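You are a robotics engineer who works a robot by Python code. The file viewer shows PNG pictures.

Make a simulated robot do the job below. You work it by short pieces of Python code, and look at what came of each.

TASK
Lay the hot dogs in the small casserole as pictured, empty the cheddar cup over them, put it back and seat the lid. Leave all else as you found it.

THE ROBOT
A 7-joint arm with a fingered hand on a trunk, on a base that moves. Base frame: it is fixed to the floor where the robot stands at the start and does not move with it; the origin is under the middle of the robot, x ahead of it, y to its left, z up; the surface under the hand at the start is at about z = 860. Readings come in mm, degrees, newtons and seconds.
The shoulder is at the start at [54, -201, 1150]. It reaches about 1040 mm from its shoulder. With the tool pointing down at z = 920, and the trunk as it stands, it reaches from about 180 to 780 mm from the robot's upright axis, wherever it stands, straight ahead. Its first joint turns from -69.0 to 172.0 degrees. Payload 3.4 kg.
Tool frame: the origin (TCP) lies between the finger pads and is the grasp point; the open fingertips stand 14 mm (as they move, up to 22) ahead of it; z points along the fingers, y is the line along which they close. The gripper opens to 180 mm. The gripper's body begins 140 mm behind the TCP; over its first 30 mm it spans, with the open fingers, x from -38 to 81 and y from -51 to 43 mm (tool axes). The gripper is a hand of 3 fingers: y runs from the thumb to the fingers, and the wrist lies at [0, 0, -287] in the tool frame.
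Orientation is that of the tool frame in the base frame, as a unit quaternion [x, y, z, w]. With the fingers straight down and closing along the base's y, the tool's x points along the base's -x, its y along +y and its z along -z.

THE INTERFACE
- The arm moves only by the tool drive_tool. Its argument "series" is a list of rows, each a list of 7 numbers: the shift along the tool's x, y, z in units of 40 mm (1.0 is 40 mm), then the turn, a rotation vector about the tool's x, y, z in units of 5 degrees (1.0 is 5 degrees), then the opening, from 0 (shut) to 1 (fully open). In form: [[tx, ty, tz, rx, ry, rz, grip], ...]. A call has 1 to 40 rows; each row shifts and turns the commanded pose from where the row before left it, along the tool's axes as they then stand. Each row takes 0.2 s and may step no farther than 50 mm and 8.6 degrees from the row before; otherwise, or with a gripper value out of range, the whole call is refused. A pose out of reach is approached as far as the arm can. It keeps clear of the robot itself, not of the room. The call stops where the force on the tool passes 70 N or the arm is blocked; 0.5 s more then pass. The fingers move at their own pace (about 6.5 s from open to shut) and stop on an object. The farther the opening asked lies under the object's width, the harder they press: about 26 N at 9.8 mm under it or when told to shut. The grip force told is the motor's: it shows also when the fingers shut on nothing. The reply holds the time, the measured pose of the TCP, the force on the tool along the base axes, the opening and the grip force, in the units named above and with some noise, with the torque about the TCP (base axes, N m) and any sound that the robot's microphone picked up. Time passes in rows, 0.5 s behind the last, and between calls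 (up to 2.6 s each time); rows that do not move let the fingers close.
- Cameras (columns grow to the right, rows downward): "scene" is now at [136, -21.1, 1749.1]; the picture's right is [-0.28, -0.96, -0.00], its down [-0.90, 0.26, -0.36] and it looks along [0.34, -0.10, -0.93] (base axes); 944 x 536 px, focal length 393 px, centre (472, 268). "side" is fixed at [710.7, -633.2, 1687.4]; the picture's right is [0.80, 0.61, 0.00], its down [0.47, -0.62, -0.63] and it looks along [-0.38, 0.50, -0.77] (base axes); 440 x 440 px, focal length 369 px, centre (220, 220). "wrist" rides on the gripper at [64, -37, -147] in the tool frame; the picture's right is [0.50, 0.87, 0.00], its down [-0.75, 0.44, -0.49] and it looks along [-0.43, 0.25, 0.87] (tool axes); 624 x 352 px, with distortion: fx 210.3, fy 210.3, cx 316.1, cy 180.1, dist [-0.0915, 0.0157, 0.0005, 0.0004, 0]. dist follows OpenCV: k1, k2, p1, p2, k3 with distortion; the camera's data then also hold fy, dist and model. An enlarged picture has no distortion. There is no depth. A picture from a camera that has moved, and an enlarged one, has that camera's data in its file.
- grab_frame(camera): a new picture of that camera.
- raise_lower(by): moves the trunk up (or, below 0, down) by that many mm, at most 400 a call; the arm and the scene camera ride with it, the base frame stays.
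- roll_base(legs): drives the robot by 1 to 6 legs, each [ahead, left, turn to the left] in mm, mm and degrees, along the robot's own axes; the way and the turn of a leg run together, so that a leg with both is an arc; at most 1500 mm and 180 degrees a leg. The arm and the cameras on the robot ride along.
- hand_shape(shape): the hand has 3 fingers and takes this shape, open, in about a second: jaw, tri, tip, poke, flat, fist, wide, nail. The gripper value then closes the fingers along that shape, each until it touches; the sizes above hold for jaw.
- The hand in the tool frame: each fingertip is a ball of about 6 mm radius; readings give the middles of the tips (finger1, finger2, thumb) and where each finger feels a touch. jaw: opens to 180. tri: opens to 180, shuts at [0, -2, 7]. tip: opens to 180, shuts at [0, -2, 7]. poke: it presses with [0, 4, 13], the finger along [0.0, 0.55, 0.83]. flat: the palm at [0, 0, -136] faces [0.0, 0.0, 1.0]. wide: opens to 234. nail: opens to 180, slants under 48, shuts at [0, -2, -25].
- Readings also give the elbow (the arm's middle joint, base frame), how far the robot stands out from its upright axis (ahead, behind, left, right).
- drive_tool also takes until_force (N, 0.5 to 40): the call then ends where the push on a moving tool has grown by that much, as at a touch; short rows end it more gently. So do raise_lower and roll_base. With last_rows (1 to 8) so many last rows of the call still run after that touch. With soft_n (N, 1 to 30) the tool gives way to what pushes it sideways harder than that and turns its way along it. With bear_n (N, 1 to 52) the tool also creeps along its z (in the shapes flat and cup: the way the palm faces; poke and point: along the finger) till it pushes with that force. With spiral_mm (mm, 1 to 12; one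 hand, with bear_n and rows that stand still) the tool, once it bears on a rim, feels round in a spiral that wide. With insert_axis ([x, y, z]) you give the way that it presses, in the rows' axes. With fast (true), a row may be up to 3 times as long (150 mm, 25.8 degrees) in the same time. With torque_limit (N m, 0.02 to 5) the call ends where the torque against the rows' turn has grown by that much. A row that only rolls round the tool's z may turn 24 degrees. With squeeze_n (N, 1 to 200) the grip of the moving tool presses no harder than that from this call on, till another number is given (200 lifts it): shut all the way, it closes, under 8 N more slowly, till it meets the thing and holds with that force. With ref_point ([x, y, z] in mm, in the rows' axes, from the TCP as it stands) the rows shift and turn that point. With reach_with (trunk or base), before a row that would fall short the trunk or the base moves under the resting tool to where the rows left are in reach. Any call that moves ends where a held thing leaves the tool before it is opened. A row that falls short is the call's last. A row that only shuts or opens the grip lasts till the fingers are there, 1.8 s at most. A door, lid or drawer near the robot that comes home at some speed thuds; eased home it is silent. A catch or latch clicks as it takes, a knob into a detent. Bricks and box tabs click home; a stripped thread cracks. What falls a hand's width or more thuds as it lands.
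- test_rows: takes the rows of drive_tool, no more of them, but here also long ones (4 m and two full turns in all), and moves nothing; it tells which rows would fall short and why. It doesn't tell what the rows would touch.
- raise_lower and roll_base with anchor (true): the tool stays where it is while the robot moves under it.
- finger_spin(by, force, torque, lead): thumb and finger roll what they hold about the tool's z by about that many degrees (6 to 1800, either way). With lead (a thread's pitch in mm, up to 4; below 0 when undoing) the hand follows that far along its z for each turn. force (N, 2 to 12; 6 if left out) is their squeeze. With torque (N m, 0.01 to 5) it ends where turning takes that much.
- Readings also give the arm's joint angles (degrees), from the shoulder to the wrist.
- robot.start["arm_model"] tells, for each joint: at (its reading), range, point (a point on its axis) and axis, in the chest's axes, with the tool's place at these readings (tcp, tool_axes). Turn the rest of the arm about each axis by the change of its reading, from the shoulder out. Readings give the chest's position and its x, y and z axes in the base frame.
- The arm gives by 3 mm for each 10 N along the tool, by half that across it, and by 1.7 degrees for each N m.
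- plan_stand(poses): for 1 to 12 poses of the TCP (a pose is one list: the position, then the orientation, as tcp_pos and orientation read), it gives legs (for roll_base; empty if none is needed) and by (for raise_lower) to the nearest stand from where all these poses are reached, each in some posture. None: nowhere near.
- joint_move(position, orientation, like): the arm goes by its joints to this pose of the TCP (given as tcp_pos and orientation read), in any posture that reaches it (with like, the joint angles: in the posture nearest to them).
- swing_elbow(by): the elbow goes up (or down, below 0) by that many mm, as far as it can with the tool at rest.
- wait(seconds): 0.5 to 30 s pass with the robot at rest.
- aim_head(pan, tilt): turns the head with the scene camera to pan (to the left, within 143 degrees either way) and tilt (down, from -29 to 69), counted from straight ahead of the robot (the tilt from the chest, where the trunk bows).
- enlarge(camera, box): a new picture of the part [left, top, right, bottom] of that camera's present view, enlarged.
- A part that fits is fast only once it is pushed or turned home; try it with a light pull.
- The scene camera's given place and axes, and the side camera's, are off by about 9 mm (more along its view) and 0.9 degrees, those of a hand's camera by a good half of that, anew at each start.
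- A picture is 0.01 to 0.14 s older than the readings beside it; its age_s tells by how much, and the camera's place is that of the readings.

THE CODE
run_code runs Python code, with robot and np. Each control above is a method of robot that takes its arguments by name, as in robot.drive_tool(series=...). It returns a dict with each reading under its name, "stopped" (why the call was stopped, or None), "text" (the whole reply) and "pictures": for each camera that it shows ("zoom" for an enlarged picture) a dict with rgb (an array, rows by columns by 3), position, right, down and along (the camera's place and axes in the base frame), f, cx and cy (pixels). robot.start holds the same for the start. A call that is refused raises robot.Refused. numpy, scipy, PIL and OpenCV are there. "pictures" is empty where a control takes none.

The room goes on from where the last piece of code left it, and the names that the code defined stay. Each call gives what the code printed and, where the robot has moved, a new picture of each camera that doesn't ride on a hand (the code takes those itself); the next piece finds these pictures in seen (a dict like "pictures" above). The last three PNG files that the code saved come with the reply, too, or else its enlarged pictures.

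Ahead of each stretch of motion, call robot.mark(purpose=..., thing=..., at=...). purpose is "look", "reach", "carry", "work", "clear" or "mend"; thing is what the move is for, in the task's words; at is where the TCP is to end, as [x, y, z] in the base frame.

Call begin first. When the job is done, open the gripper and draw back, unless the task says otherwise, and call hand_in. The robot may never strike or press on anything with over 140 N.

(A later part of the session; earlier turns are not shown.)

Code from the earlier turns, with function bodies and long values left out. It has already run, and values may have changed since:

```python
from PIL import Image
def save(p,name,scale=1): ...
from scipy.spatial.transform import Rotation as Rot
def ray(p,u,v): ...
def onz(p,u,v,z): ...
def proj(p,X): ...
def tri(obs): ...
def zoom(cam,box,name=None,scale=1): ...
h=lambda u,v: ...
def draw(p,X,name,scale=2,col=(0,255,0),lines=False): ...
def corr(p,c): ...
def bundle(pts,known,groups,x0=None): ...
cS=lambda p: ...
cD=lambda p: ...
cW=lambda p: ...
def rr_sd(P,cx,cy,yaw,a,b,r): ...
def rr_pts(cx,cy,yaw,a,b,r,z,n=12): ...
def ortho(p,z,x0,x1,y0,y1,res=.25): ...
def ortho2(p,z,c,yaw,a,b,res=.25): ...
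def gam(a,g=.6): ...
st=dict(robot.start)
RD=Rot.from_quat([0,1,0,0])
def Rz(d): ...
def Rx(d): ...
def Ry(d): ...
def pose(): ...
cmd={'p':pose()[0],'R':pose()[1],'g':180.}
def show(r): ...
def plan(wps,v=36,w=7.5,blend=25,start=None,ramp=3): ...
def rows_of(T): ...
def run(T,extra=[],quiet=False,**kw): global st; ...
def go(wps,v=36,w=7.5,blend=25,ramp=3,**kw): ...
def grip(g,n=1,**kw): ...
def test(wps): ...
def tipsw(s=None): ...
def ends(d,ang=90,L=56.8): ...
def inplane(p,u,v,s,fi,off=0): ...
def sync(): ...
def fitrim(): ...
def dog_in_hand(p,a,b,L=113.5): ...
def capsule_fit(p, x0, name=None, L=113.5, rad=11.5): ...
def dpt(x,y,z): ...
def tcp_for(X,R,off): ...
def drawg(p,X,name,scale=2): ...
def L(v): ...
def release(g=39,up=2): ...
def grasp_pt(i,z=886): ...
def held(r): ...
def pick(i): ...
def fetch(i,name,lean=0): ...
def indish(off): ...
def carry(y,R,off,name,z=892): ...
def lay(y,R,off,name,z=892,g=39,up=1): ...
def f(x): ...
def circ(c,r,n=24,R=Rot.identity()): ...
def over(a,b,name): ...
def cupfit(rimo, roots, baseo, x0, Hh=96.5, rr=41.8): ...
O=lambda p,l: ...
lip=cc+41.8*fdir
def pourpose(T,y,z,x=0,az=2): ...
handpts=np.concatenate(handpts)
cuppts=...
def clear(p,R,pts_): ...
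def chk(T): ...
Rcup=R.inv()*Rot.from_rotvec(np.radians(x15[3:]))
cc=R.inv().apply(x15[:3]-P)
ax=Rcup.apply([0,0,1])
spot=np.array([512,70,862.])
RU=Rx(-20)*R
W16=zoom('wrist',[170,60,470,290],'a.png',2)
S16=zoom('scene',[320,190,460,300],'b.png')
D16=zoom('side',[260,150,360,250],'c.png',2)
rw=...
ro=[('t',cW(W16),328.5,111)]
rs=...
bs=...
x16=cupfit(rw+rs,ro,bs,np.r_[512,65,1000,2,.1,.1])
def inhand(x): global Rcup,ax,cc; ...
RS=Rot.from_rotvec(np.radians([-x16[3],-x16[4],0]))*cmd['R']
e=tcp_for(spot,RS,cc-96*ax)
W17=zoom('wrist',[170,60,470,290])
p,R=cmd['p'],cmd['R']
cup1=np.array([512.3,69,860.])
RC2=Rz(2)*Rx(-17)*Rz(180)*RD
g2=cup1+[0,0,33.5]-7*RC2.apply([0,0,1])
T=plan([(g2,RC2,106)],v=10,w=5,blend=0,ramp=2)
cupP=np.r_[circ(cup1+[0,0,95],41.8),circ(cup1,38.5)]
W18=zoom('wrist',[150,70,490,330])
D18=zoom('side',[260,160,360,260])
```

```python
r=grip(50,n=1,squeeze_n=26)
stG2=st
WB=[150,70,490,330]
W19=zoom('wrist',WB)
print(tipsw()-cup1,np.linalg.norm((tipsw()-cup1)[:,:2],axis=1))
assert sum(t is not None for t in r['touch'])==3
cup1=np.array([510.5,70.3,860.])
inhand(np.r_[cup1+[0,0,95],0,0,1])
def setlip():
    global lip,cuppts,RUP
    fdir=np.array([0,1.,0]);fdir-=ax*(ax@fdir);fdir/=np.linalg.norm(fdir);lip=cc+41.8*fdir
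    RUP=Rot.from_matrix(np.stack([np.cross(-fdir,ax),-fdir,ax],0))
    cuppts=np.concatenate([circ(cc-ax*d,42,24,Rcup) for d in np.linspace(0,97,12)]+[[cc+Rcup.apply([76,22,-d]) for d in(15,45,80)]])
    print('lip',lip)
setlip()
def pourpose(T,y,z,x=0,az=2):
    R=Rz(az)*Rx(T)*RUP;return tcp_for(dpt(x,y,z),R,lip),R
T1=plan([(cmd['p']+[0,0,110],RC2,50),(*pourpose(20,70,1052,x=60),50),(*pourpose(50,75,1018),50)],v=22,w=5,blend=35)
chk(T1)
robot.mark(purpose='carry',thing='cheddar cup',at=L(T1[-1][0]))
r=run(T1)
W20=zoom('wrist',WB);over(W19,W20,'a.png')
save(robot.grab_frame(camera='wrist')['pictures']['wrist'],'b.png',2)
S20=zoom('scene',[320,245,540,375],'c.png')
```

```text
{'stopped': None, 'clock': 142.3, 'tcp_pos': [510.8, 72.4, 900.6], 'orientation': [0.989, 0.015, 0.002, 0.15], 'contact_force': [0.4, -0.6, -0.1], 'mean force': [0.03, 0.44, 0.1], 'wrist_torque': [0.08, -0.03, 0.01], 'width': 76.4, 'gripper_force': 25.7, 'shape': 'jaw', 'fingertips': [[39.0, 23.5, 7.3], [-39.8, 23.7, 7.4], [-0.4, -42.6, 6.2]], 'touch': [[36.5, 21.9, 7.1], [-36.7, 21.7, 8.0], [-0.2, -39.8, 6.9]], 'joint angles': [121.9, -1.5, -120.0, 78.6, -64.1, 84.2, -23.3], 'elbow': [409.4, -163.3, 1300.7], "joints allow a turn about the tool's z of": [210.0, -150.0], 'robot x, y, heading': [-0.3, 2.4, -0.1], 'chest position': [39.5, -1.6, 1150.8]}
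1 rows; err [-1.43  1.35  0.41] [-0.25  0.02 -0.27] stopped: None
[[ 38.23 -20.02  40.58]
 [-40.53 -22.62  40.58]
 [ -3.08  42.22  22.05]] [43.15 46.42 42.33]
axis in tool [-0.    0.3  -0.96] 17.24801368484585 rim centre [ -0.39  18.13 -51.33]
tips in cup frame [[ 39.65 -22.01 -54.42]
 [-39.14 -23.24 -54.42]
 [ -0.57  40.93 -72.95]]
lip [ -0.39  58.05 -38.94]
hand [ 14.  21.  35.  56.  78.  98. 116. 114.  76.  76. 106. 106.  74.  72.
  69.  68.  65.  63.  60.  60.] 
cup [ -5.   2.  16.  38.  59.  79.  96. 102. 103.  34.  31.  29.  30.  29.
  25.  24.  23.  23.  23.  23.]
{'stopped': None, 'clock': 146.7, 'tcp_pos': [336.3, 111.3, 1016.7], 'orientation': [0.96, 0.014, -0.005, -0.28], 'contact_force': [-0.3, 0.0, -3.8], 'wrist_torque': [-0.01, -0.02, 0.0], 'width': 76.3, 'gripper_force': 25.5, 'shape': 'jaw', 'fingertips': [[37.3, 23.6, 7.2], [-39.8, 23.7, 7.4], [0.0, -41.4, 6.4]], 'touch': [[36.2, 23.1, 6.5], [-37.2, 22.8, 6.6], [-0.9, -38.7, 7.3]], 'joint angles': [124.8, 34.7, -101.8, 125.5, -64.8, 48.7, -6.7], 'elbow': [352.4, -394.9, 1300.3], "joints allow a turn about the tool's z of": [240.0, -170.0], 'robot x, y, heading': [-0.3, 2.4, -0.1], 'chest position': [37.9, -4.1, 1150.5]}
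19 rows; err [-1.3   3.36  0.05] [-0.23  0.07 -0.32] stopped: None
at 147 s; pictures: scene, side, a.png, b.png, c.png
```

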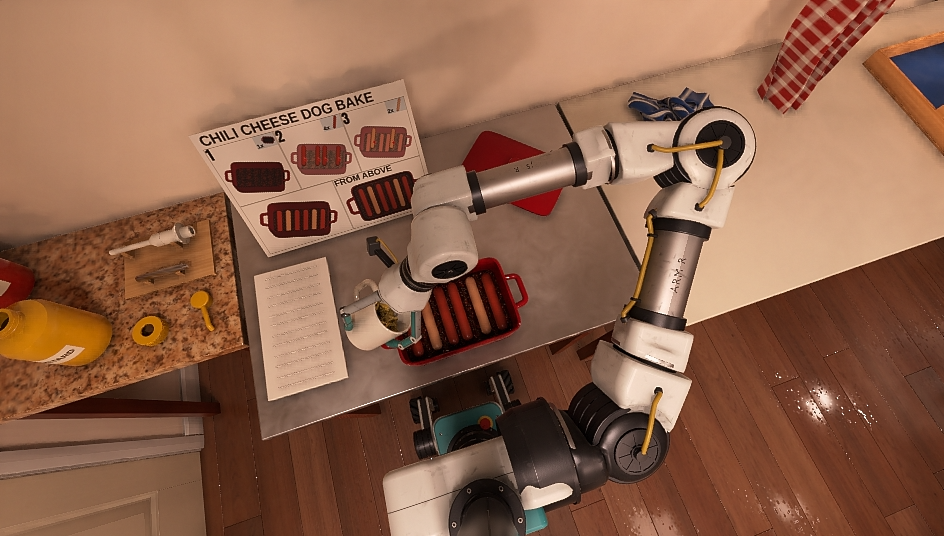

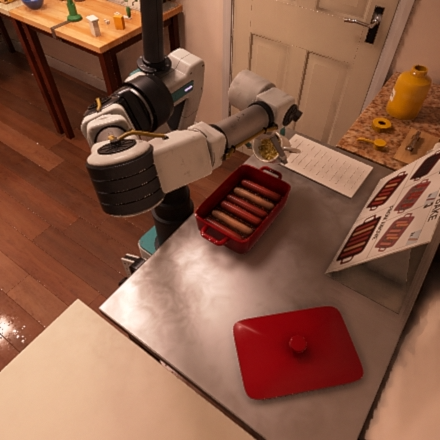

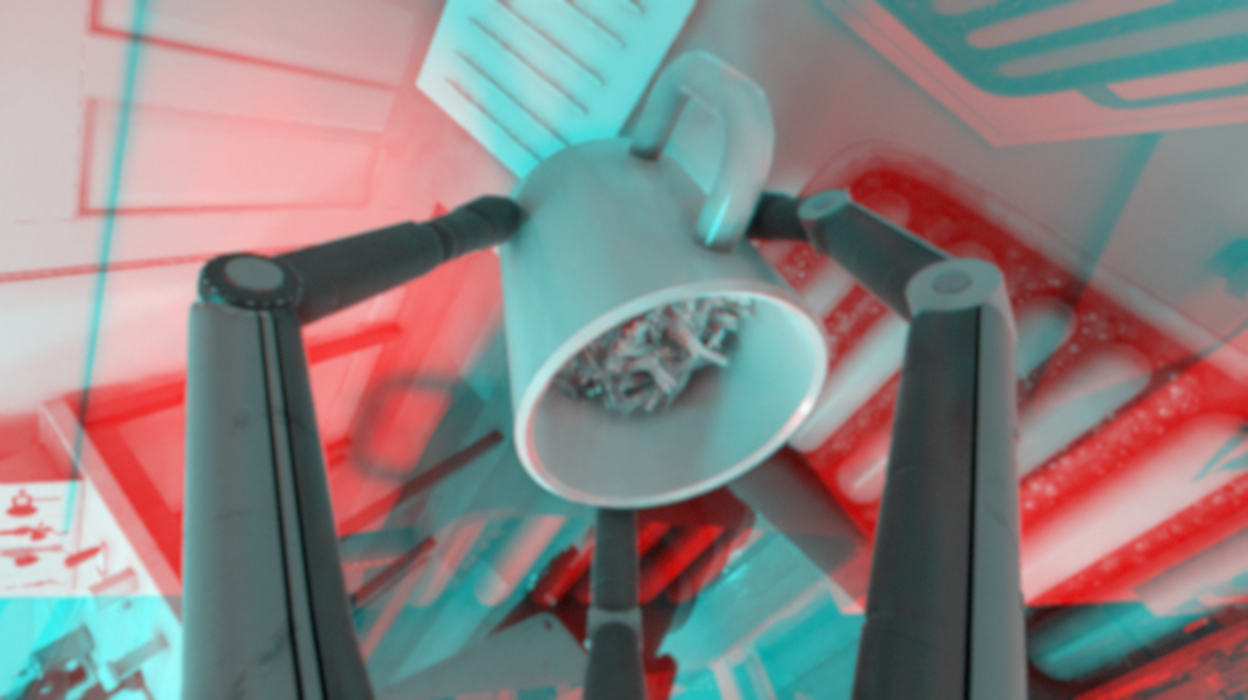

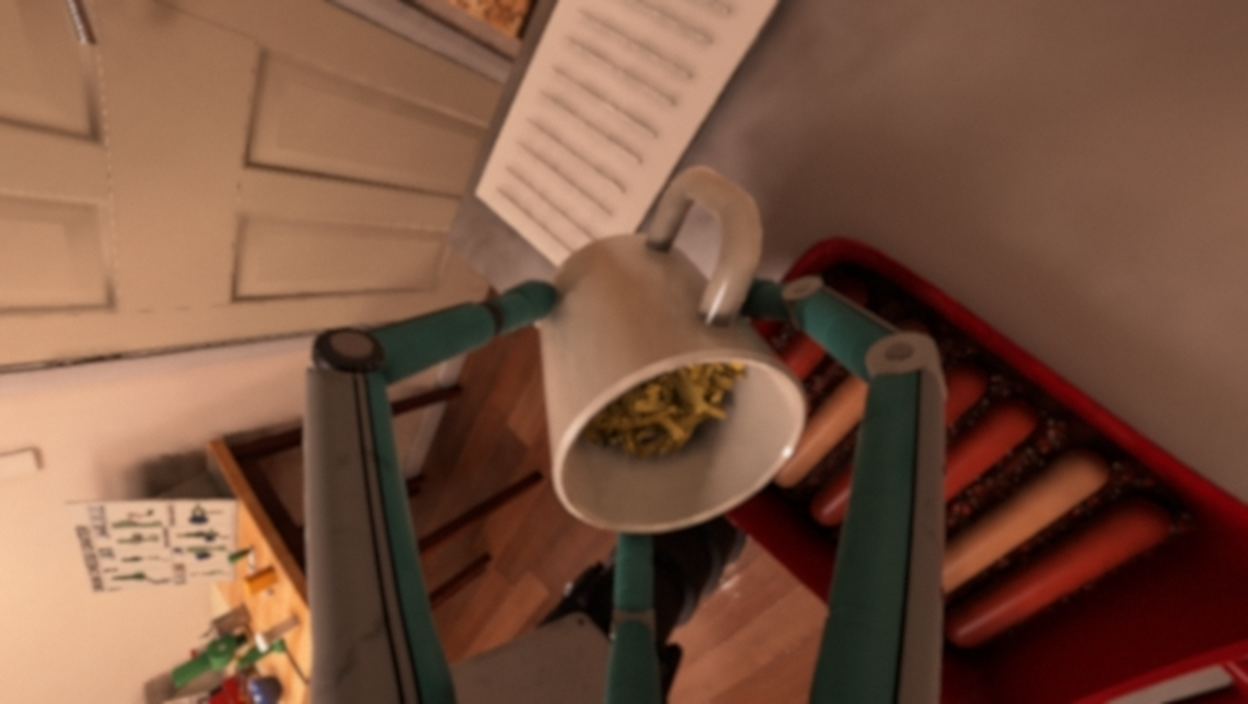

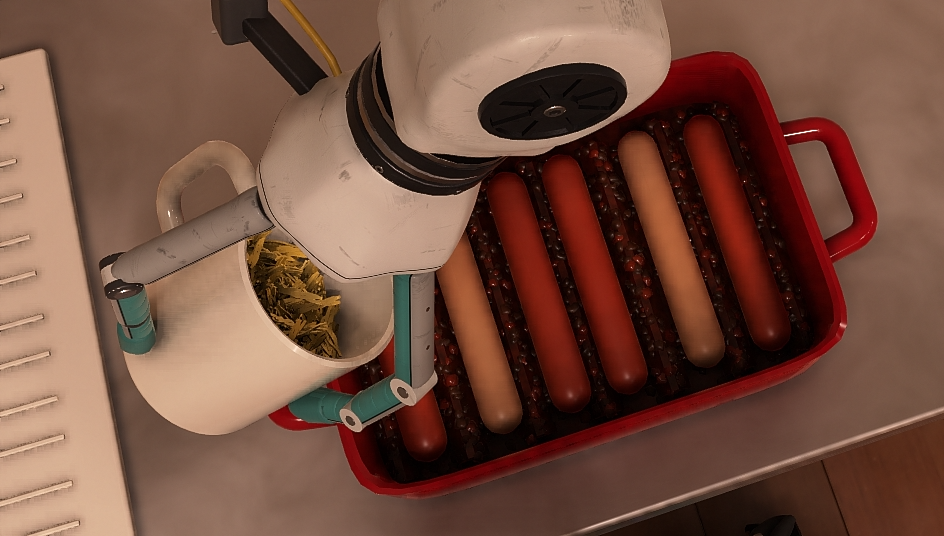

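```python
T2=plan([(*pourpose(70,84,986),50),(*pourpose(92,86,958),50)],v=10,w=3,blend=10,ramp=2);chk(T2)
pour=[(*pourpose(*a),50) for a in [(100,50,952),(110,10,955),(120,-30,972),(130,-40,990),(140,-35,1020),(145,-35,1035)]]
chk(pour);test([T2[-1]]+pour)
assert min(clear(p,R,cuppts) for p,R,g in T2)>12
robot.mark(purpose='work',thing='cheddar cup',at=L(pour[3][0]))
r=run(T2)
def pourlook():
    global Wp,Sp
    Wp=zoom('wrist',WB);over(W19,Wp,'a.png')
    Image.fromarray(gam(robot.grab_frame(camera='wrist')['pictures']['wrist']['rgb'],.8)).resize((1248,704),Image.LANCZOS).save('b.png')
    Sp=zoom('scene',[320,245,540,375],'c.png')
pourlook()
```

```text
hand [60. 59. 56. 54. 51. 49. 47. 45. 43. 42. 41. 40. 38. 37. 37. 36.] 
cup [23. 23. 22. 22. 21. 21. 21. 24. 24. 24. 25. 25. 27. 28. 28. 27.]
hand [46. 25. 19. 15.  2. -5.] 
cup [ 32.  53.  70.  88. 118. 133.]
every row is in reach
fingertips at the last pose, as now bent (base frame): [[380.0, -52.0, 1091.0], [302.0, -55.0, 1091.0], [343.0, -94.0, 1143.0]]
{'stopped': None, 'clock': 150.9, 'tcp_pos': [336.7, 106.3, 1003.5], 'orientation': [0.796, 0.01, -0.01, -0.606], 'contact_force': [0.2, 0.6, -3.5], 'wrist_torque': [-0.06, 0.0, 0.01], 'width': 75.8, 'gripper_force': 25.4, 'shape': 'jaw', 'fingertips': [[37.8, 25.9, 6.4], [-39.9, 26.1, 7.5], [0.1, -41.6, 6.1]], 'touch': [[34.4, 23.8, 7.1], [-37.6, 23.6, 6.4], [-1.4, -38.8, 7.6]], 'joint angles': [75.7, 59.4, -89.3, 134.5, -56.0, 18.9, -56.6], 'elbow': [259.9, -517.7, 1071.5], "joints allow a turn about the tool's z of": [280.0, -130.0], 'robot x, y, heading': [-0.3, 2.4, -0.1], 'chest position': [38.7, -6.4, 1150.8]}
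15 rows; err [-1.11  4.41 -0.26] [-0.19  0.2  -0.43] stopped: None
at 151 s; pictures: scene, side, a.png, b.png, c.png
```

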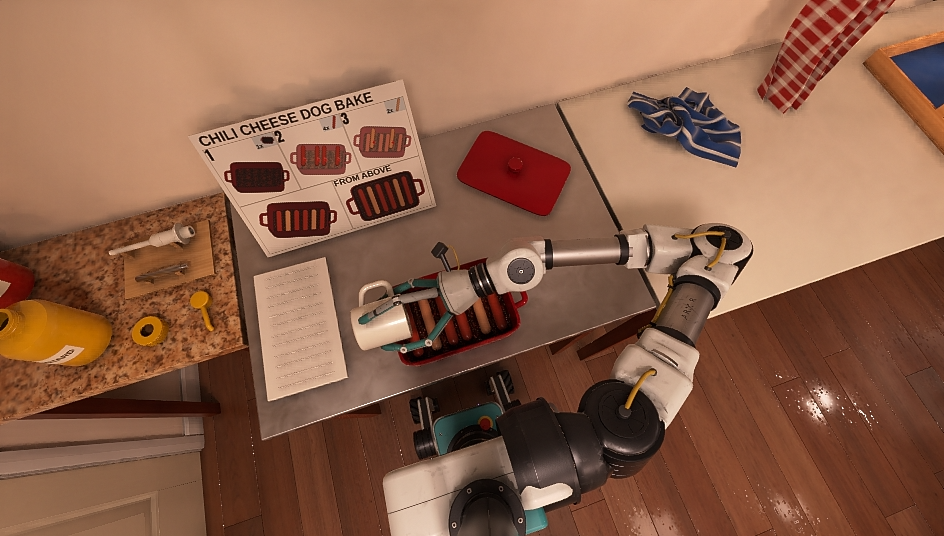

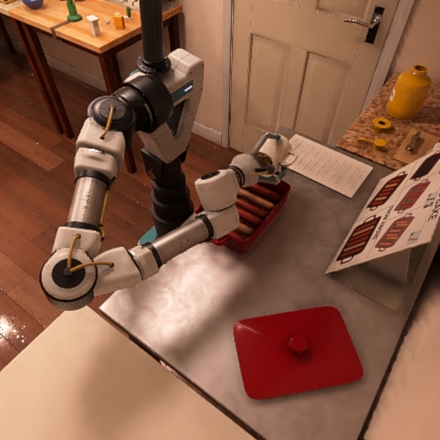

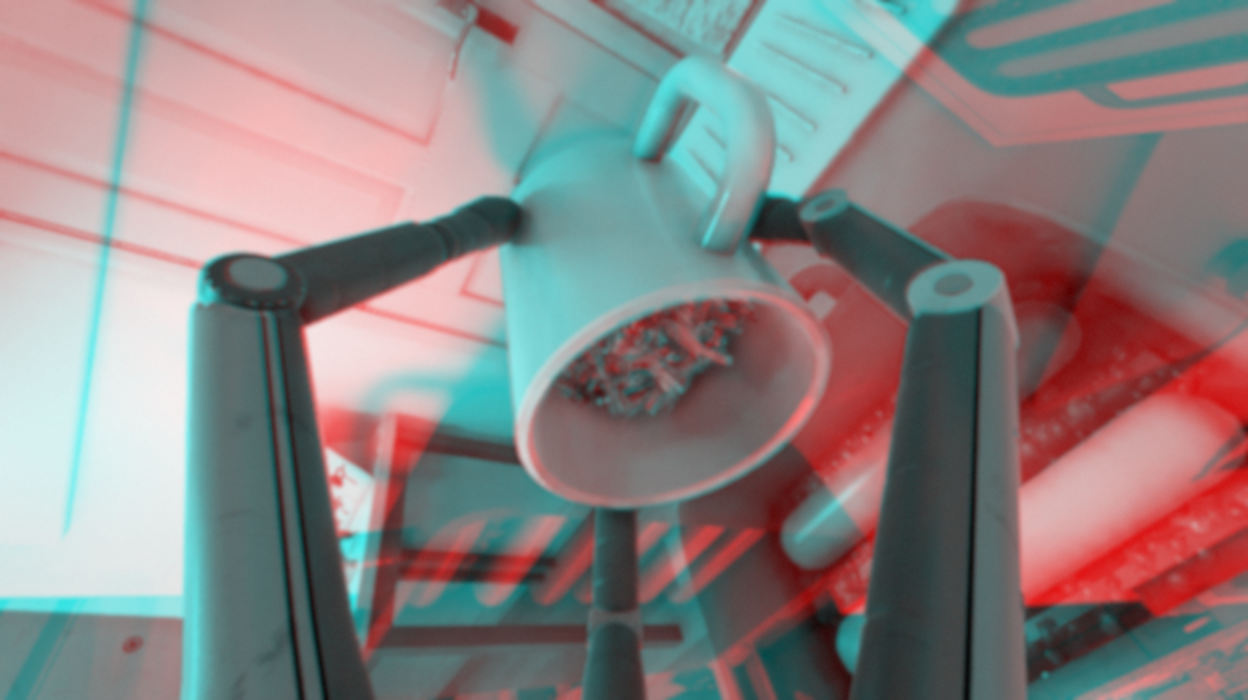

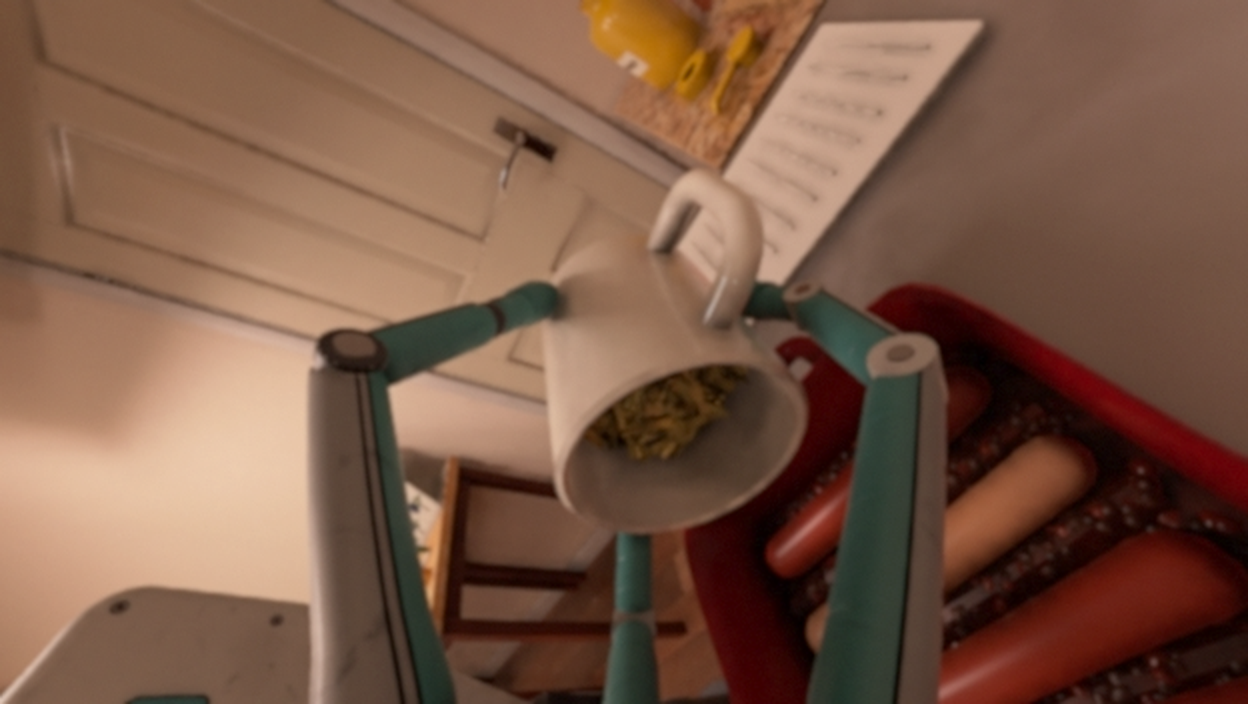

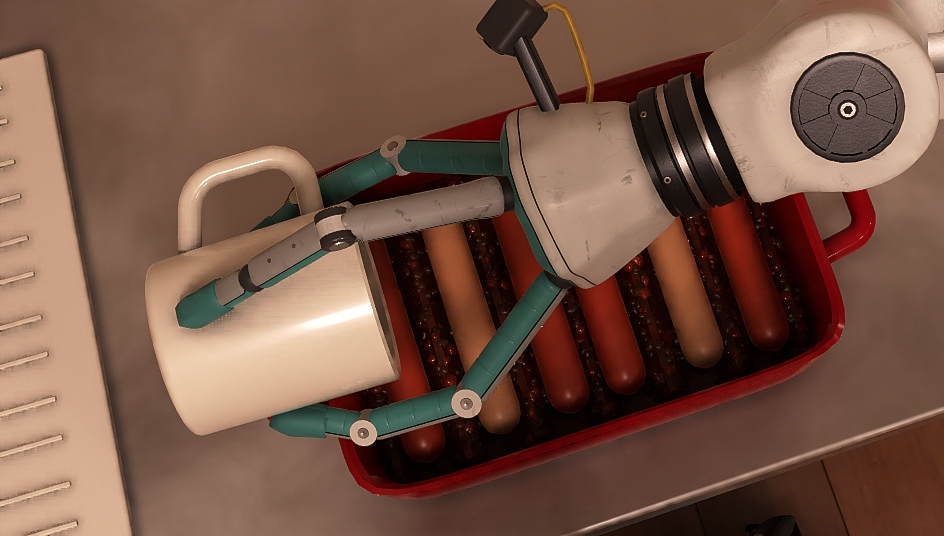

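```python
am=robot.start['arm_model']
def fk(q,s=None):
    s=s or st
    pts_=[np.array(p,float) for p in am['point']]+[np.array(am['tcp'],float)];axs=[np.array(a,float) for a in am['axis']];Rt=Rot.identity()
    for i in range(7):
        Ri=Rot.from_rotvec(axs[i]/np.linalg.norm(axs[i])*np.radians(q[i]-am['at'][i]))
        for j in range(i+1,8): pts_[j]=pts_[i]+Ri.apply(pts_[j]-pts_[i])
        for j in range(i+1,7): axs[j]=Ri.apply(axs[j])
        Rt=Ri*Rt
    A=np.array(s['chest axes']).T;c=np.array(s['chest position'])
    return np.array(pts_)@A.T+c,np.array(axs)@A.T,Rot.from_matrix(A)*Rt*Rot.from_matrix(np.array(am['tool_axes']).T)
Pj,Aj,Rt=fk(st['joint angles']);print(Pj,Aj,Rt.as_quat())
P,R=pose();wr=P+R.apply([0,0,-287]);print(wr)
Dq=zoom('side',[150,130,300,280]);draw(cD(Dq),np.array([wr+Aj[5]*k for k in range(-100,101,20)]),'a.png',2)
Dq2=zoom('side',[20,190,170,340]);draw(cD(Dq2),np.array([Pj[3]+Aj[3]*k for k in range(-100,101,20)]),'b.png',2)
Wq=zoom('wrist',[260,160,420,280]);Image.fromarray(gam(Wq['rgb'])).resize((1248,700)).save('c.png')
```

```text
[[  54.15 -129.69 1148.92]
 [  54.18 -204.7  1148.78]
 [ 109.11 -303.95 1127.67]
 [ 263.07 -519.36 1068.81]
 [ 319.91 -417.72 1048.68]
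 [ 341.68 -170.38 1082.3 ]
 [ 340.1  -117.42 1067.52]
 [ 333.81  106.17 1005.2 ]] [[-0.   -1.   -0.  ]
 [-0.36  0.   -0.93]
 [ 0.48 -0.86 -0.18]
 [ 0.35 -0.01  0.94]
 [ 0.24  0.97 -0.08]
 [-0.56  0.21  0.8 ]
 [-0.03  0.96 -0.27]] [-0.8  -0.01  0.01  0.6 ]
[ 344.74 -170.24 1079.87]
at 151 s; pictures: a.png, b.png, c.png
```

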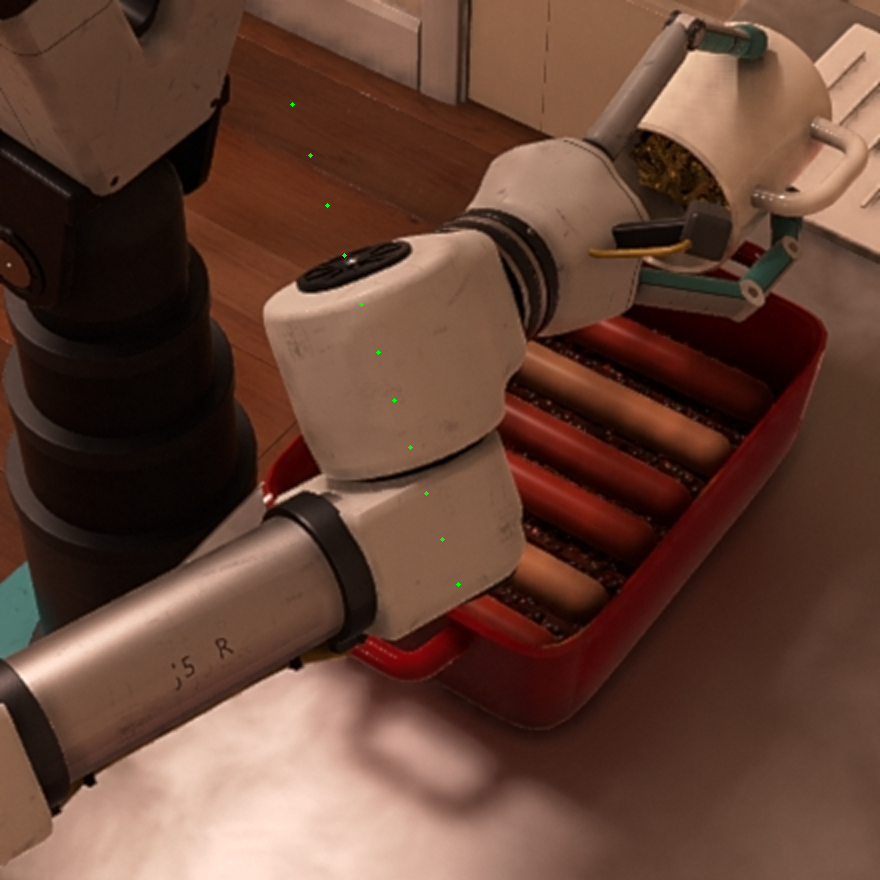

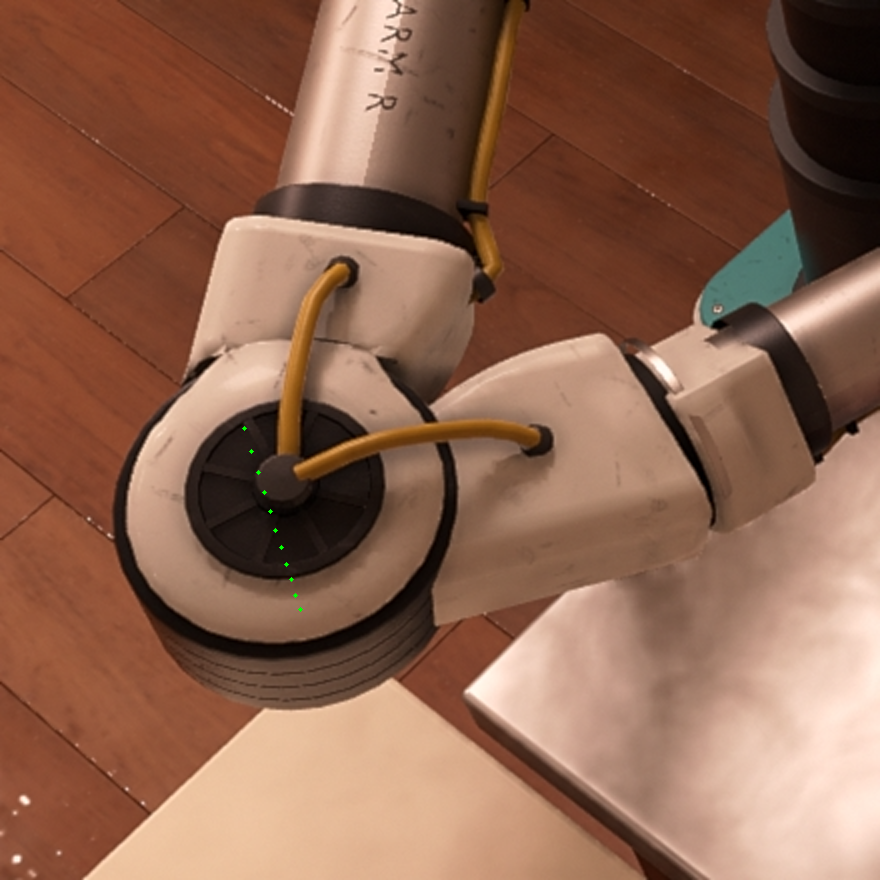

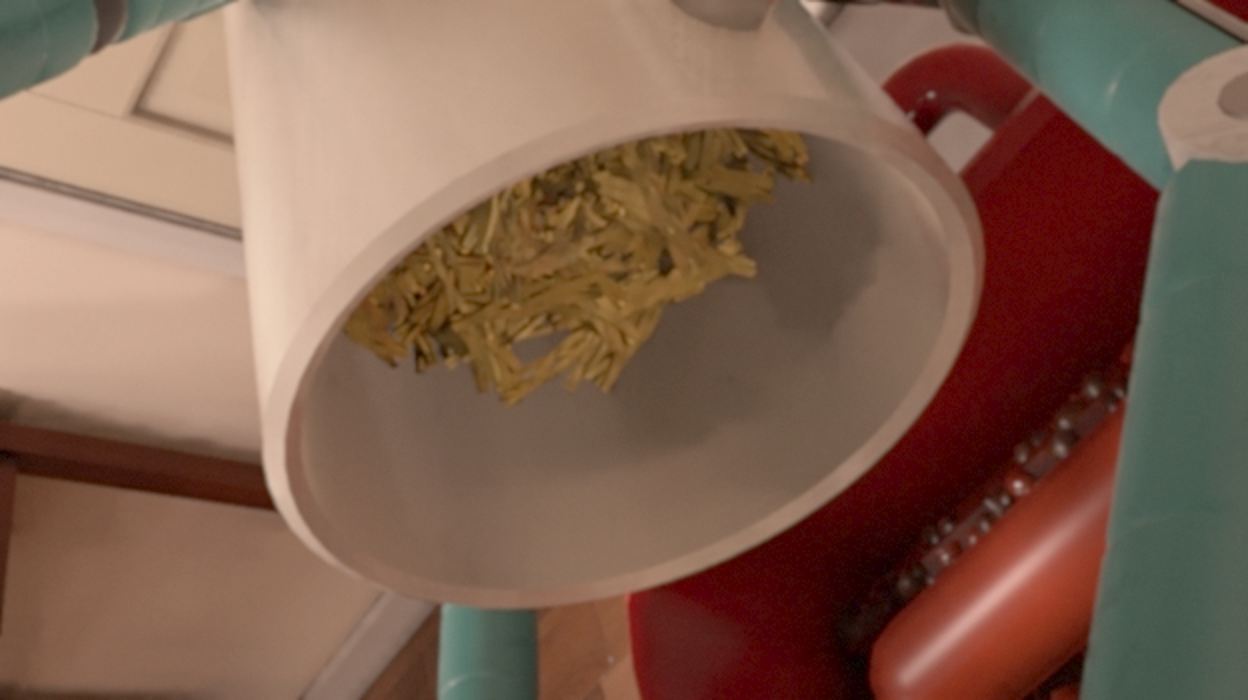

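```python
def wclear(p,R):
    wr=p+R.apply([0,0,-287]);X=np.r_[circ(wr+[0,0,-97],30,12),circ(wr+[0,0,-85],40,12)]
    return clear(np.zeros(3),Rot.identity(),X)
def chk(T): print('hand',np.array([clear(p,R,handpts[:48]) for p,R,g in T]).round(),'\nfingers',np.array([clear(p,R,handpts[96:]) for p,R,g in T]).round(),'\ncup',np.array([clear(p,R,cuppts) for p,R,g in T]).round(),'\nwrist',np.array([wclear(p,R) for p,R,g in T]).round())
T3=plan([(*pourpose(100,82,960),50),(*pourpose(110,76,990),50)],v=8,w=2,blend=5,ramp=2);chk(T3)
assert min(wclear(p,R) for p,R,g in T3)>4
r=run(T3)
Pj,Aj,Rt=fk(st['joint angles']);print(Pj[3],Pj[5],Aj[5])
pourlook()
```

```text
hand [90. 89. 86. 84. 81. 79. 81. 83. 85. 88. 89. 90.] 
fingers [36. 37. 39. 41. 43. 46. 52. 59. 66. 71. 75. 77.] 
cup [27. 28. 29. 31. 32. 35. 41. 49. 56. 63. 69. 73.] 
wrist [50. 47. 40. 33. 26. 20. 17. 15. 13. 11.  8.  7.]
{'stopped': None, 'clock': 154.5, 'tcp_pos': [336.7, 76.7, 1049.0], 'orientation': [-0.692, -0.011, 0.013, 0.722], 'contact_force': [0.2, 0.0, -3.7], 'wrist_torque': [0.01, -0.03, -0.01], 'width': 75.8, 'gripper_force': 25.9, 'shape': 'jaw', 'fingertips': [[37.8, 25.9, 6.4], [-39.9, 26.1, 7.5], [0.1, -41.6, 6.1]], 'touch': [[34.8, 23.9, 7.6], [-37.9, 23.2, 7.4], [-1.5, -37.9, 7.5]], 'joint angles': [41.9, 61.1, -63.9, 136.3, -30.4, 23.1, -92.6], 'elbow': [186.0, -522.2, 984.5], "joints allow a turn about the tool's z of": [300.0, -120.0], 'robot x, y, heading': [-0.3, 2.4, -0.1], 'chest position': [37.4, -4.8, 1150.7]}
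11 rows; err [-2.04  1.52 -0.85] [-0.32  0.11 -0.08] stopped: None
[ 186.64 -525.61  983.9 ] [ 342.6  -206.06 1039.5 ] [ 0.04 -0.04  1.  ]
at 155 s; pictures: scene, side, a.png, b.png, c.png
```

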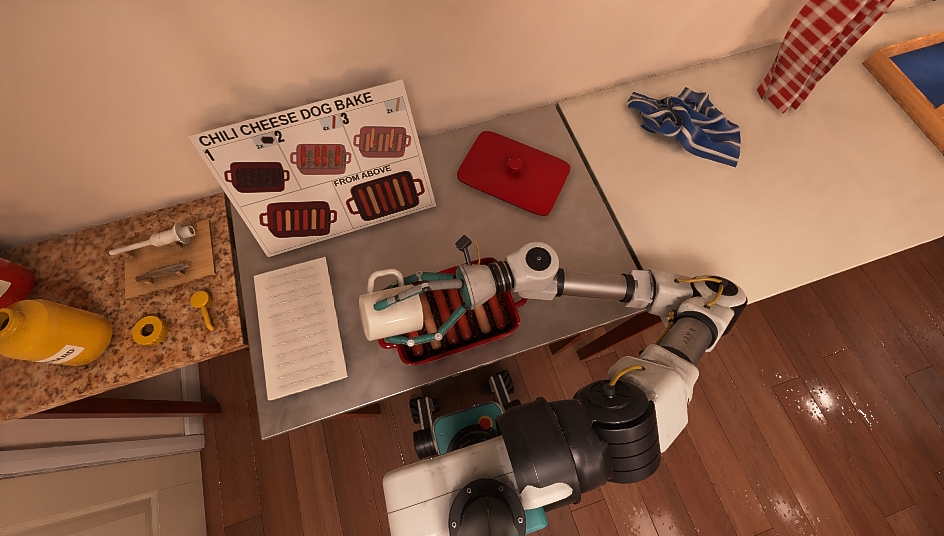

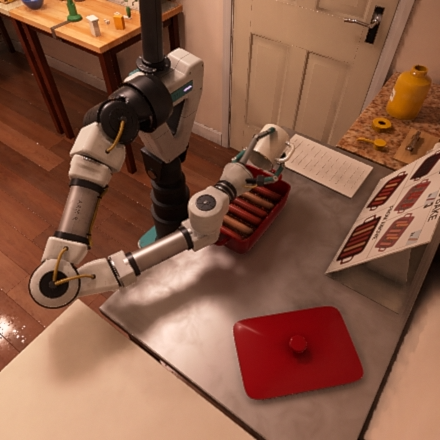

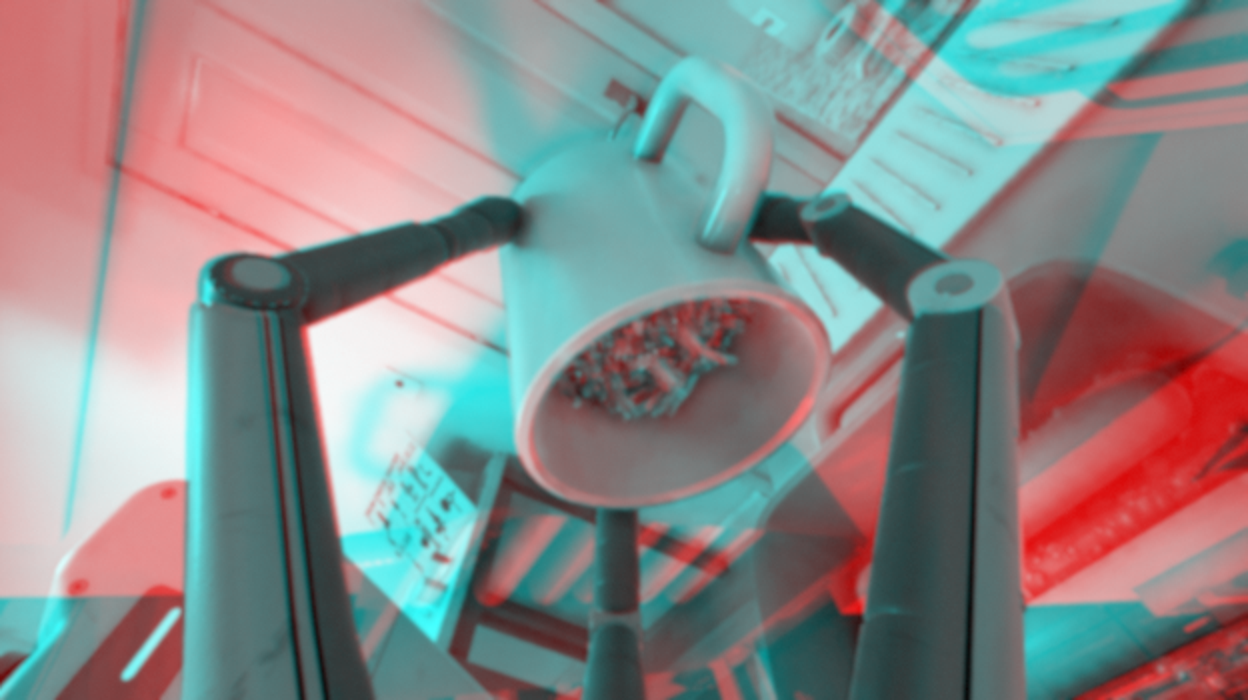

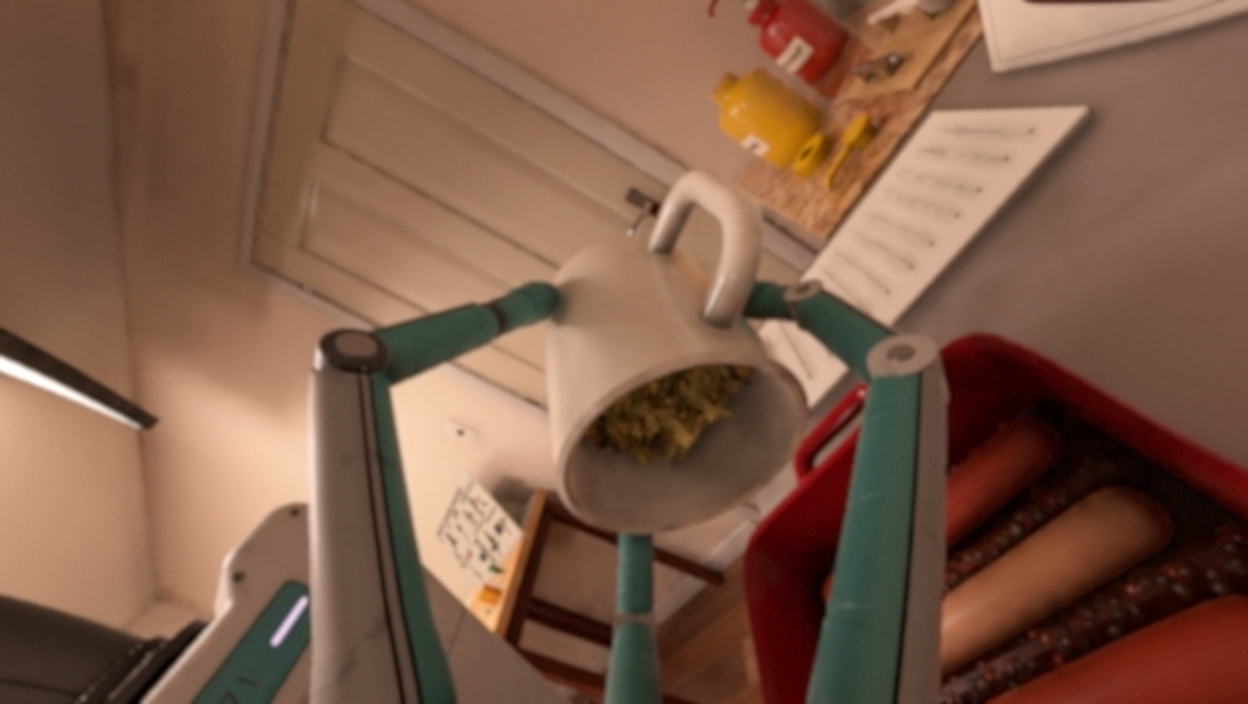

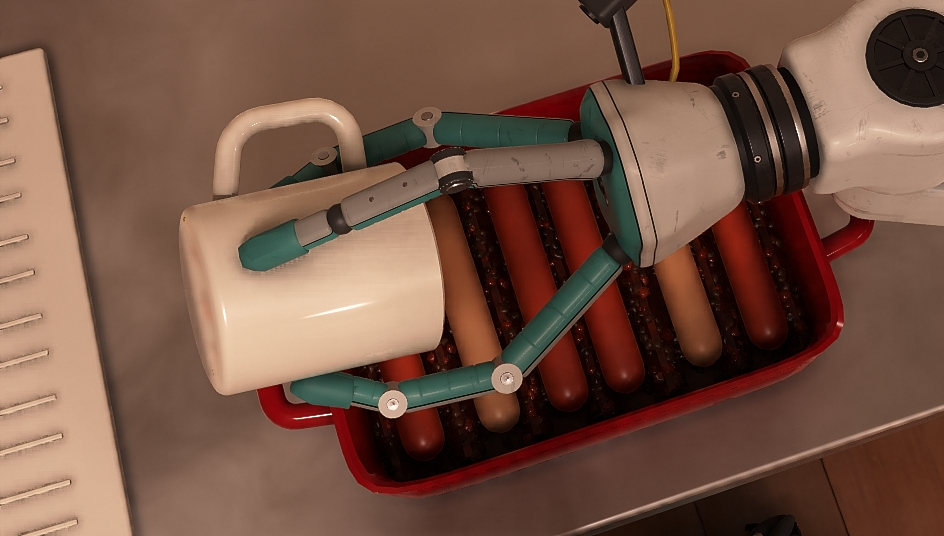

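```python
CB=[260,160,420,280]
Wq110=zoom('wrist',CB)
r=robot.swing_elbow(by=190);st=r;show(r)
print(pose()[0]-cmd['p'],np.degrees((pose()[1]*cmd['R'].inv()).as_rotvec()))
Pj,Aj,Rt=fk(st['joint angles']);print(Pj[3],Pj[5],Aj[5])
assert st['elbow'][2]>1100 and np.linalg.norm(pose()[0]-cmd['p'])<8
T4=plan([(*pourpose(119,60,1000),50)],v=8,w=1.5,blend=0,ramp=2);chk(T4)
def wclear2(p,R,a):
    wr=p+R.apply([0,0,-287]);Ra=Rot.align_vectors([a],[[0,0,1]])[0]
    return clear(np.zeros(3),Rot.identity(),np.concatenate([circ(wr+a*k,40,16,Ra) for k in (40,0,-45,-92)]))
cl=[wclear2(p,R,Aj[5]) for p,R,g in T4];print(np.round(cl))
if min(cl)>5:
    r=run(T4)
    Pj,Aj,Rt=fk(st['joint angles']);print(Pj[3],Pj[5],Aj[5])
def pourlook():
    global Wq,Sp
    Wq=zoom('wrist',CB);Image.fromarray(gam(Wq['rgb'])).resize((1248,700)).save('a.png')
    Image.fromarray(gam(robot.grab_frame(camera='wrist')['pictures']['wrist']['rgb'],.8)).resize((1248,704),Image.LANCZOS).save('b.png')
    Sp=zoom('scene',[320,235,580,385],'c.png')
pourlook()
```

```text
{'stopped': None, 'clock': 156.7, 'tcp_pos': [337.2, 76.8, 1049.4], 'orientation': [-0.692, -0.011, 0.013, 0.722], 'contact_force': [-1.0, 0.8, -3.5], 'wrist_torque': [0.0, 0.0, 0.0], 'width': 75.8, 'gripper_force': 25.7, 'shape': 'jaw', 'fingertips': [[37.8, 25.9, 6.4], [-39.9, 26.1, 7.5], [0.1, -41.6, 6.1]], 'touch': [[35.9, 24.2, 6.9], [-37.1, 23.5, 7.3], [-0.1, -38.0, 6.4]], 'joint angles': [67.9, 66.8, -94.6, 143.7, 9.2, 16.3, -131.9], 'elbow': [213.4, -541.5, 1060.0], 'out of reach, approached as far as the arm can': 'row 1', 'robot x, y, heading': [-0.3, 2.4, -0.1], 'chest position': [37.4, -4.8, 1150.5]}
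[-1.54  1.62 -0.45] [-0.32  0.11 -0.08]
[ 210.46 -543.92 1058.74] [ 343.2  -205.74 1039.03] [ 0.67 -0.01  0.75]
Traceback (most recent call last):
  File "code47", line 6, in <module>
    assert st['elbow'][2]>1100 and np.linalg.norm(pose()[0]-cmd['p'])<8
           ^^^^^^^^^^^^^^^^^^^^^^^^^^^^^^^^^^^^^^^^^^^^^^^^^^^^^^^^^^^^
AssertionError
at 157 s; pictures: scene, side, 179_zoom.png
```

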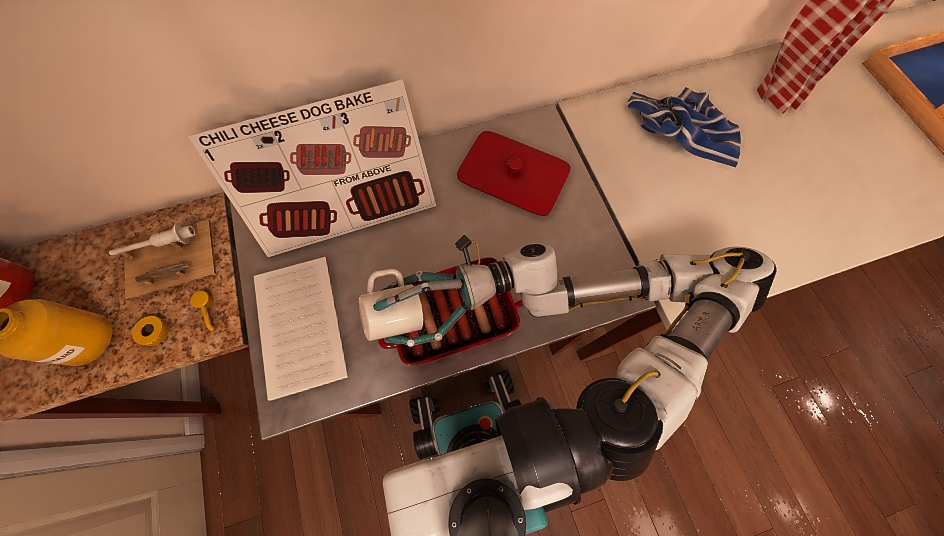

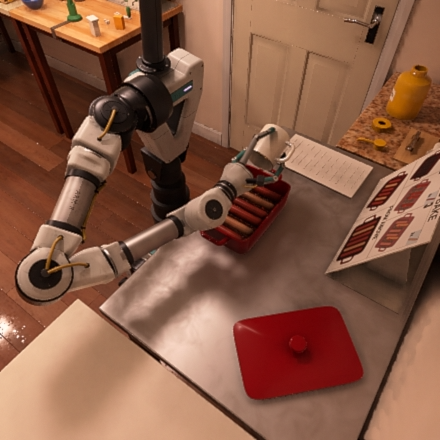

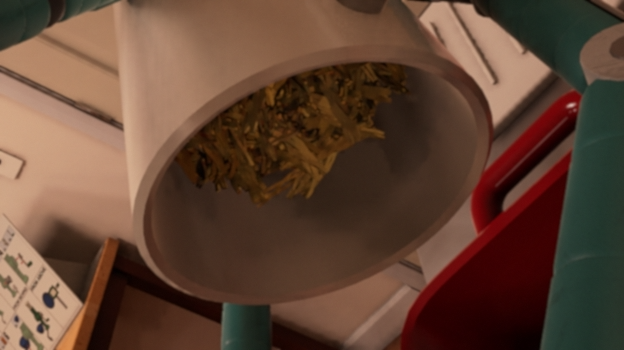

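```python
lim=np.array(am['range'])
def sim(q,T,s=None,sub=3):
    q=np.array(q,float);out=[]
    P0,_,R0_=fk(q,s);dp=P0[7]-T[0][0];dR=R0_*T[0][1].inv()
    for p,R,g in T[1:]:
        for it in range(sub):
            P,A,Rt=fk(q,s);e=np.r_[(p+dp-P[7])/1000,(dR*R*Rt.inv()).as_rotvec()]
            J=np.r_[np.cross(A,(P[7]-P[:7])/1000).T,A.T]
            dq=np.degrees(np.linalg.pinv(J)@e);bad=(q+dq>lim[:,1])|(q+dq<lim[:,0])
            if bad.any(): J[:,bad]=0;dq=np.degrees(np.linalg.pinv(J)@e)
            q=q+dq
        P,A,Rt=fk(q,s);out.append((q.copy(),P,A))
    return out
for q0,T in (([124.8,34.7,-101.8,125.5,-64.8,48.7,-6.7],T2),([75.7,59.4,-89.3,134.5,-56.0,18.9,-56.6],T3)):
    o=sim(q0,T)[-1];print(o[0],o[1][3])
def wclear2(p,R,a):
    wr=p+R.apply([0,0,-287]);Ra=Rot.align_vectors([a],[[0,0,1]])[0]
    return clear(np.zeros(3),Rot.identity(),np.concatenate([circ(wr+a*k,38,16,Ra) for k in (40,0,-45,-70,-92)]))
Tp=plan([(*pourpose(*a),50) for a in [(119,55,1003),(128,35,1005),(138,10,1030),(146,0,1055)]],v=20,w=4,blend=0,ramp=1)
for dz in (0,120):
    s=dict(st);q=st['joint angles']
    for k in range(dz//10):
        P,A,Rt=fk(q,s);q=sim(q,[(P[7],Rt,0),(P[7]-[0,0,10],Rt,0)],s)[-1][0];s['chest position']=np.array(s['chest position'])+[0,0,10]
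    print(dz,q,fk(q,s)[0][3])
    for (qq,P,A),(p,R,g) in zip(sim(q,Tp,s),Tp[1:]): print(qq.round(),P[3].round(),P[5].round(),A[5],round(wclear2(p,R,A[5])),round(clear(p,R,handpts[:48])))
```

```text
[ 75.82  59.76 -89.58 134.81 -55.41  18.88 -57.39] [ 260.11 -519.15 1069.66]
[ 40.7   60.62 -62.46 136.16 -31.78  23.15 -91.22] [ 185.05 -524.    979.34]
0 [67.9, 66.8, -94.6, 143.7, 9.2, 16.3, -131.9] [ 210.46 -543.92 1058.74]
[  63.   68.  -91.  143.   12.   21. -136.] [ 194. -549. 1052.] [ 344. -218. 1027.] [ 0.72 -0.05  0.69] 4 85
[  58.   70.  -88.  143.   15.   26. -140.] [ 181. -553. 1048.] [ 344. -229. 1015.] [ 0.76 -0.09  0.64] -4 79
[  55.   71.  -86.  142.   17.   31. -143.] [ 171. -556. 1045.] [ 344. -238.  999.] [ 0.81 -0.12  0.58] 5 69
[  52.   71.  -85.  141.   19.   36. -147.] [ 164. -557. 1042.] [ 345. -246.  982.] [ 0.84 -0.14  0.52] 4 30
[  50.   72.  -85.  140.   21.   41. -149.] [ 158. -558. 1040.] [ 345. -253.  970.] [ 0.86 -0.16  0.48] 29 25
[  48.   72.  -84.  139.   23.   45. -151.] [ 153. -560. 1041.] [ 345. -260.  963.] [ 0.88 -0.19  0.44] 24 24
[  47.   73.  -83.  138.   24.   50. -152.] [ 149. -561. 1041.] [ 346. -265.  956.] [ 0.89 -0.2   0.41] 20 24
[  46.   72.  -83.  138.   26.   53. -154.] [ 149. -560. 1038.] [ 346. -264.  951.] [ 0.9  -0.22  0.37] 18 27
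[  45.   72.  -82.  138.   28.   56. -155.] [ 150. -559. 1034.] [ 345. -262.  947.] [ 0.91 -0.23  0.33] 17 30
120 [  53.69   62.51  -96.48  132.84    7.49   23.03 -145.75] [ 201.35 -529.35 1125.09]
[  51.   64.  -94.  132.    9.   28. -148.] [ 190. -533. 1123.] [ 344. -218. 1027.] [ 0.85 -0.03  0.52] 26 85
[  48.   65.  -93.  130.   11.   34. -151.] [ 182. -536. 1122.] [ 344. -229. 1015.] [ 0.87 -0.06  0.48] 24 79
[  46.   65.  -92.  129.   13.   39. -153.] [ 175. -537. 1119.] [ 344. -238.  999.] [ 0.89 -0.08  0.44] 12 69
[  45.   65.  -92.  127.   14.   45. -155.] [ 171. -537. 1115.] [ 345. -246.  982.] [ 0.91 -0.1   0.41] 33 30
[  43.   65.  -91.  125.   15.   50. -156.] [ 167. -537. 1113.] [ 345. -253.  970.] [ 0.92 -0.12  0.38] 36 25
[  42.   65.  -91.  124.   16.   55. -157.] [ 164. -538. 1112.] [ 345. -260.  963.] [ 0.93 -0.14  0.35] 30 24
[  41.   65.  -90.  123.   18.   60. -158.] [ 162. -539. 1111.] [ 346. -265.  956.] [ 0.93 -0.16  0.33] 25 24
[  41.   65.  -90.  123.   19.   64. -158.] [ 161. -537. 1108.] [ 346. -264.  951.] [ 0.94 -0.17  0.31] 23 27
[  40.   64.  -89.  123.   20.   67. -159.] [ 161. -535. 1104.] [ 345. -262.  947.] [ 0.94 -0.19  0.28] 21 30
at 157 s; pictures: none, as the robot has not moved
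```

```python
def armchk(T):
    o=sim(st['joint angles'],T);cl=np.array([wclear2(p,R,A[5]) for (qq,P,A),(p,R,g) in zip(o,T[1:])])
    print('wrist',cl.round(),'elbow z min',min(P[3][2] for q,P,A in o).round(),'hand',min(min(clear(p,R,handpts[:48]),clear(p,R,handpts[96:])) for p,R,g in T).round(),'q end',o[-1][0].round());return cl.min()
T4=plan([(*pourpose(119,55,1012),50)],v=6,w=1.3,blend=0,ramp=2)
assert armchk(T4)>2
r=run(T4)
def pourlook():
    global Wq,Sp
    Wq=zoom('wrist',CB);Image.fromarray(gam(Wq['rgb'])).resize((1248,700)).save('a.png')
    Image.fromarray(gam(robot.grab_frame(camera='wrist')['pictures']['wrist']['rgb'],.8)).resize((1248,704),Image.LANCZOS).save('b.png')
    Sp=zoom('scene',[320,235,580,385],'c.png')
pourlook()
```

```text
wrist [11. 10.  8.  7.  6.  4.  3. 24.] elbow z min 1052.0 hand 77.0 q end [  59.   70.  -87.  143.   16.   26. -140.]
{'stopped': None, 'clock': 158.7, 'tcp_pos': [337.9, 47.2, 1077.3], 'orientation': [-0.632, -0.012, 0.014, 0.775], 'contact_force': [0.0, 0.2, -3.0], 'wrist_torque': [-0.01, -0.02, 0.02], 'width': 76.1, 'gripper_force': 25.9, 'shape': 'jaw', 'fingertips': [[37.8, 25.9, 6.4], [-40.0, 26.1, 7.3], [0.1, -41.6, 6.1]], 'touch': [[34.4, 24.9, 5.6], [-37.3, 24.4, 6.9], [-0.5, -38.1, 6.8]], 'joint angles': [58.4, 70.4, -86.6, 143.3, 16.0, 26.1, -139.8], 'elbow': [181.4, -553.4, 1053.4], "joints allow a turn about the tool's z of": [310.0, -120.0], 'robot x, y, heading': [-0.3, 2.4, -0.1], 'chest position': [37.3, -5.1, 1150.5]}
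8 rows; err [-1.92  2.81  0.54] [-0.14 -0.05  0.08] stopped: None
at 160 s; pictures: scene, side, a.png, b.png, c.png
```

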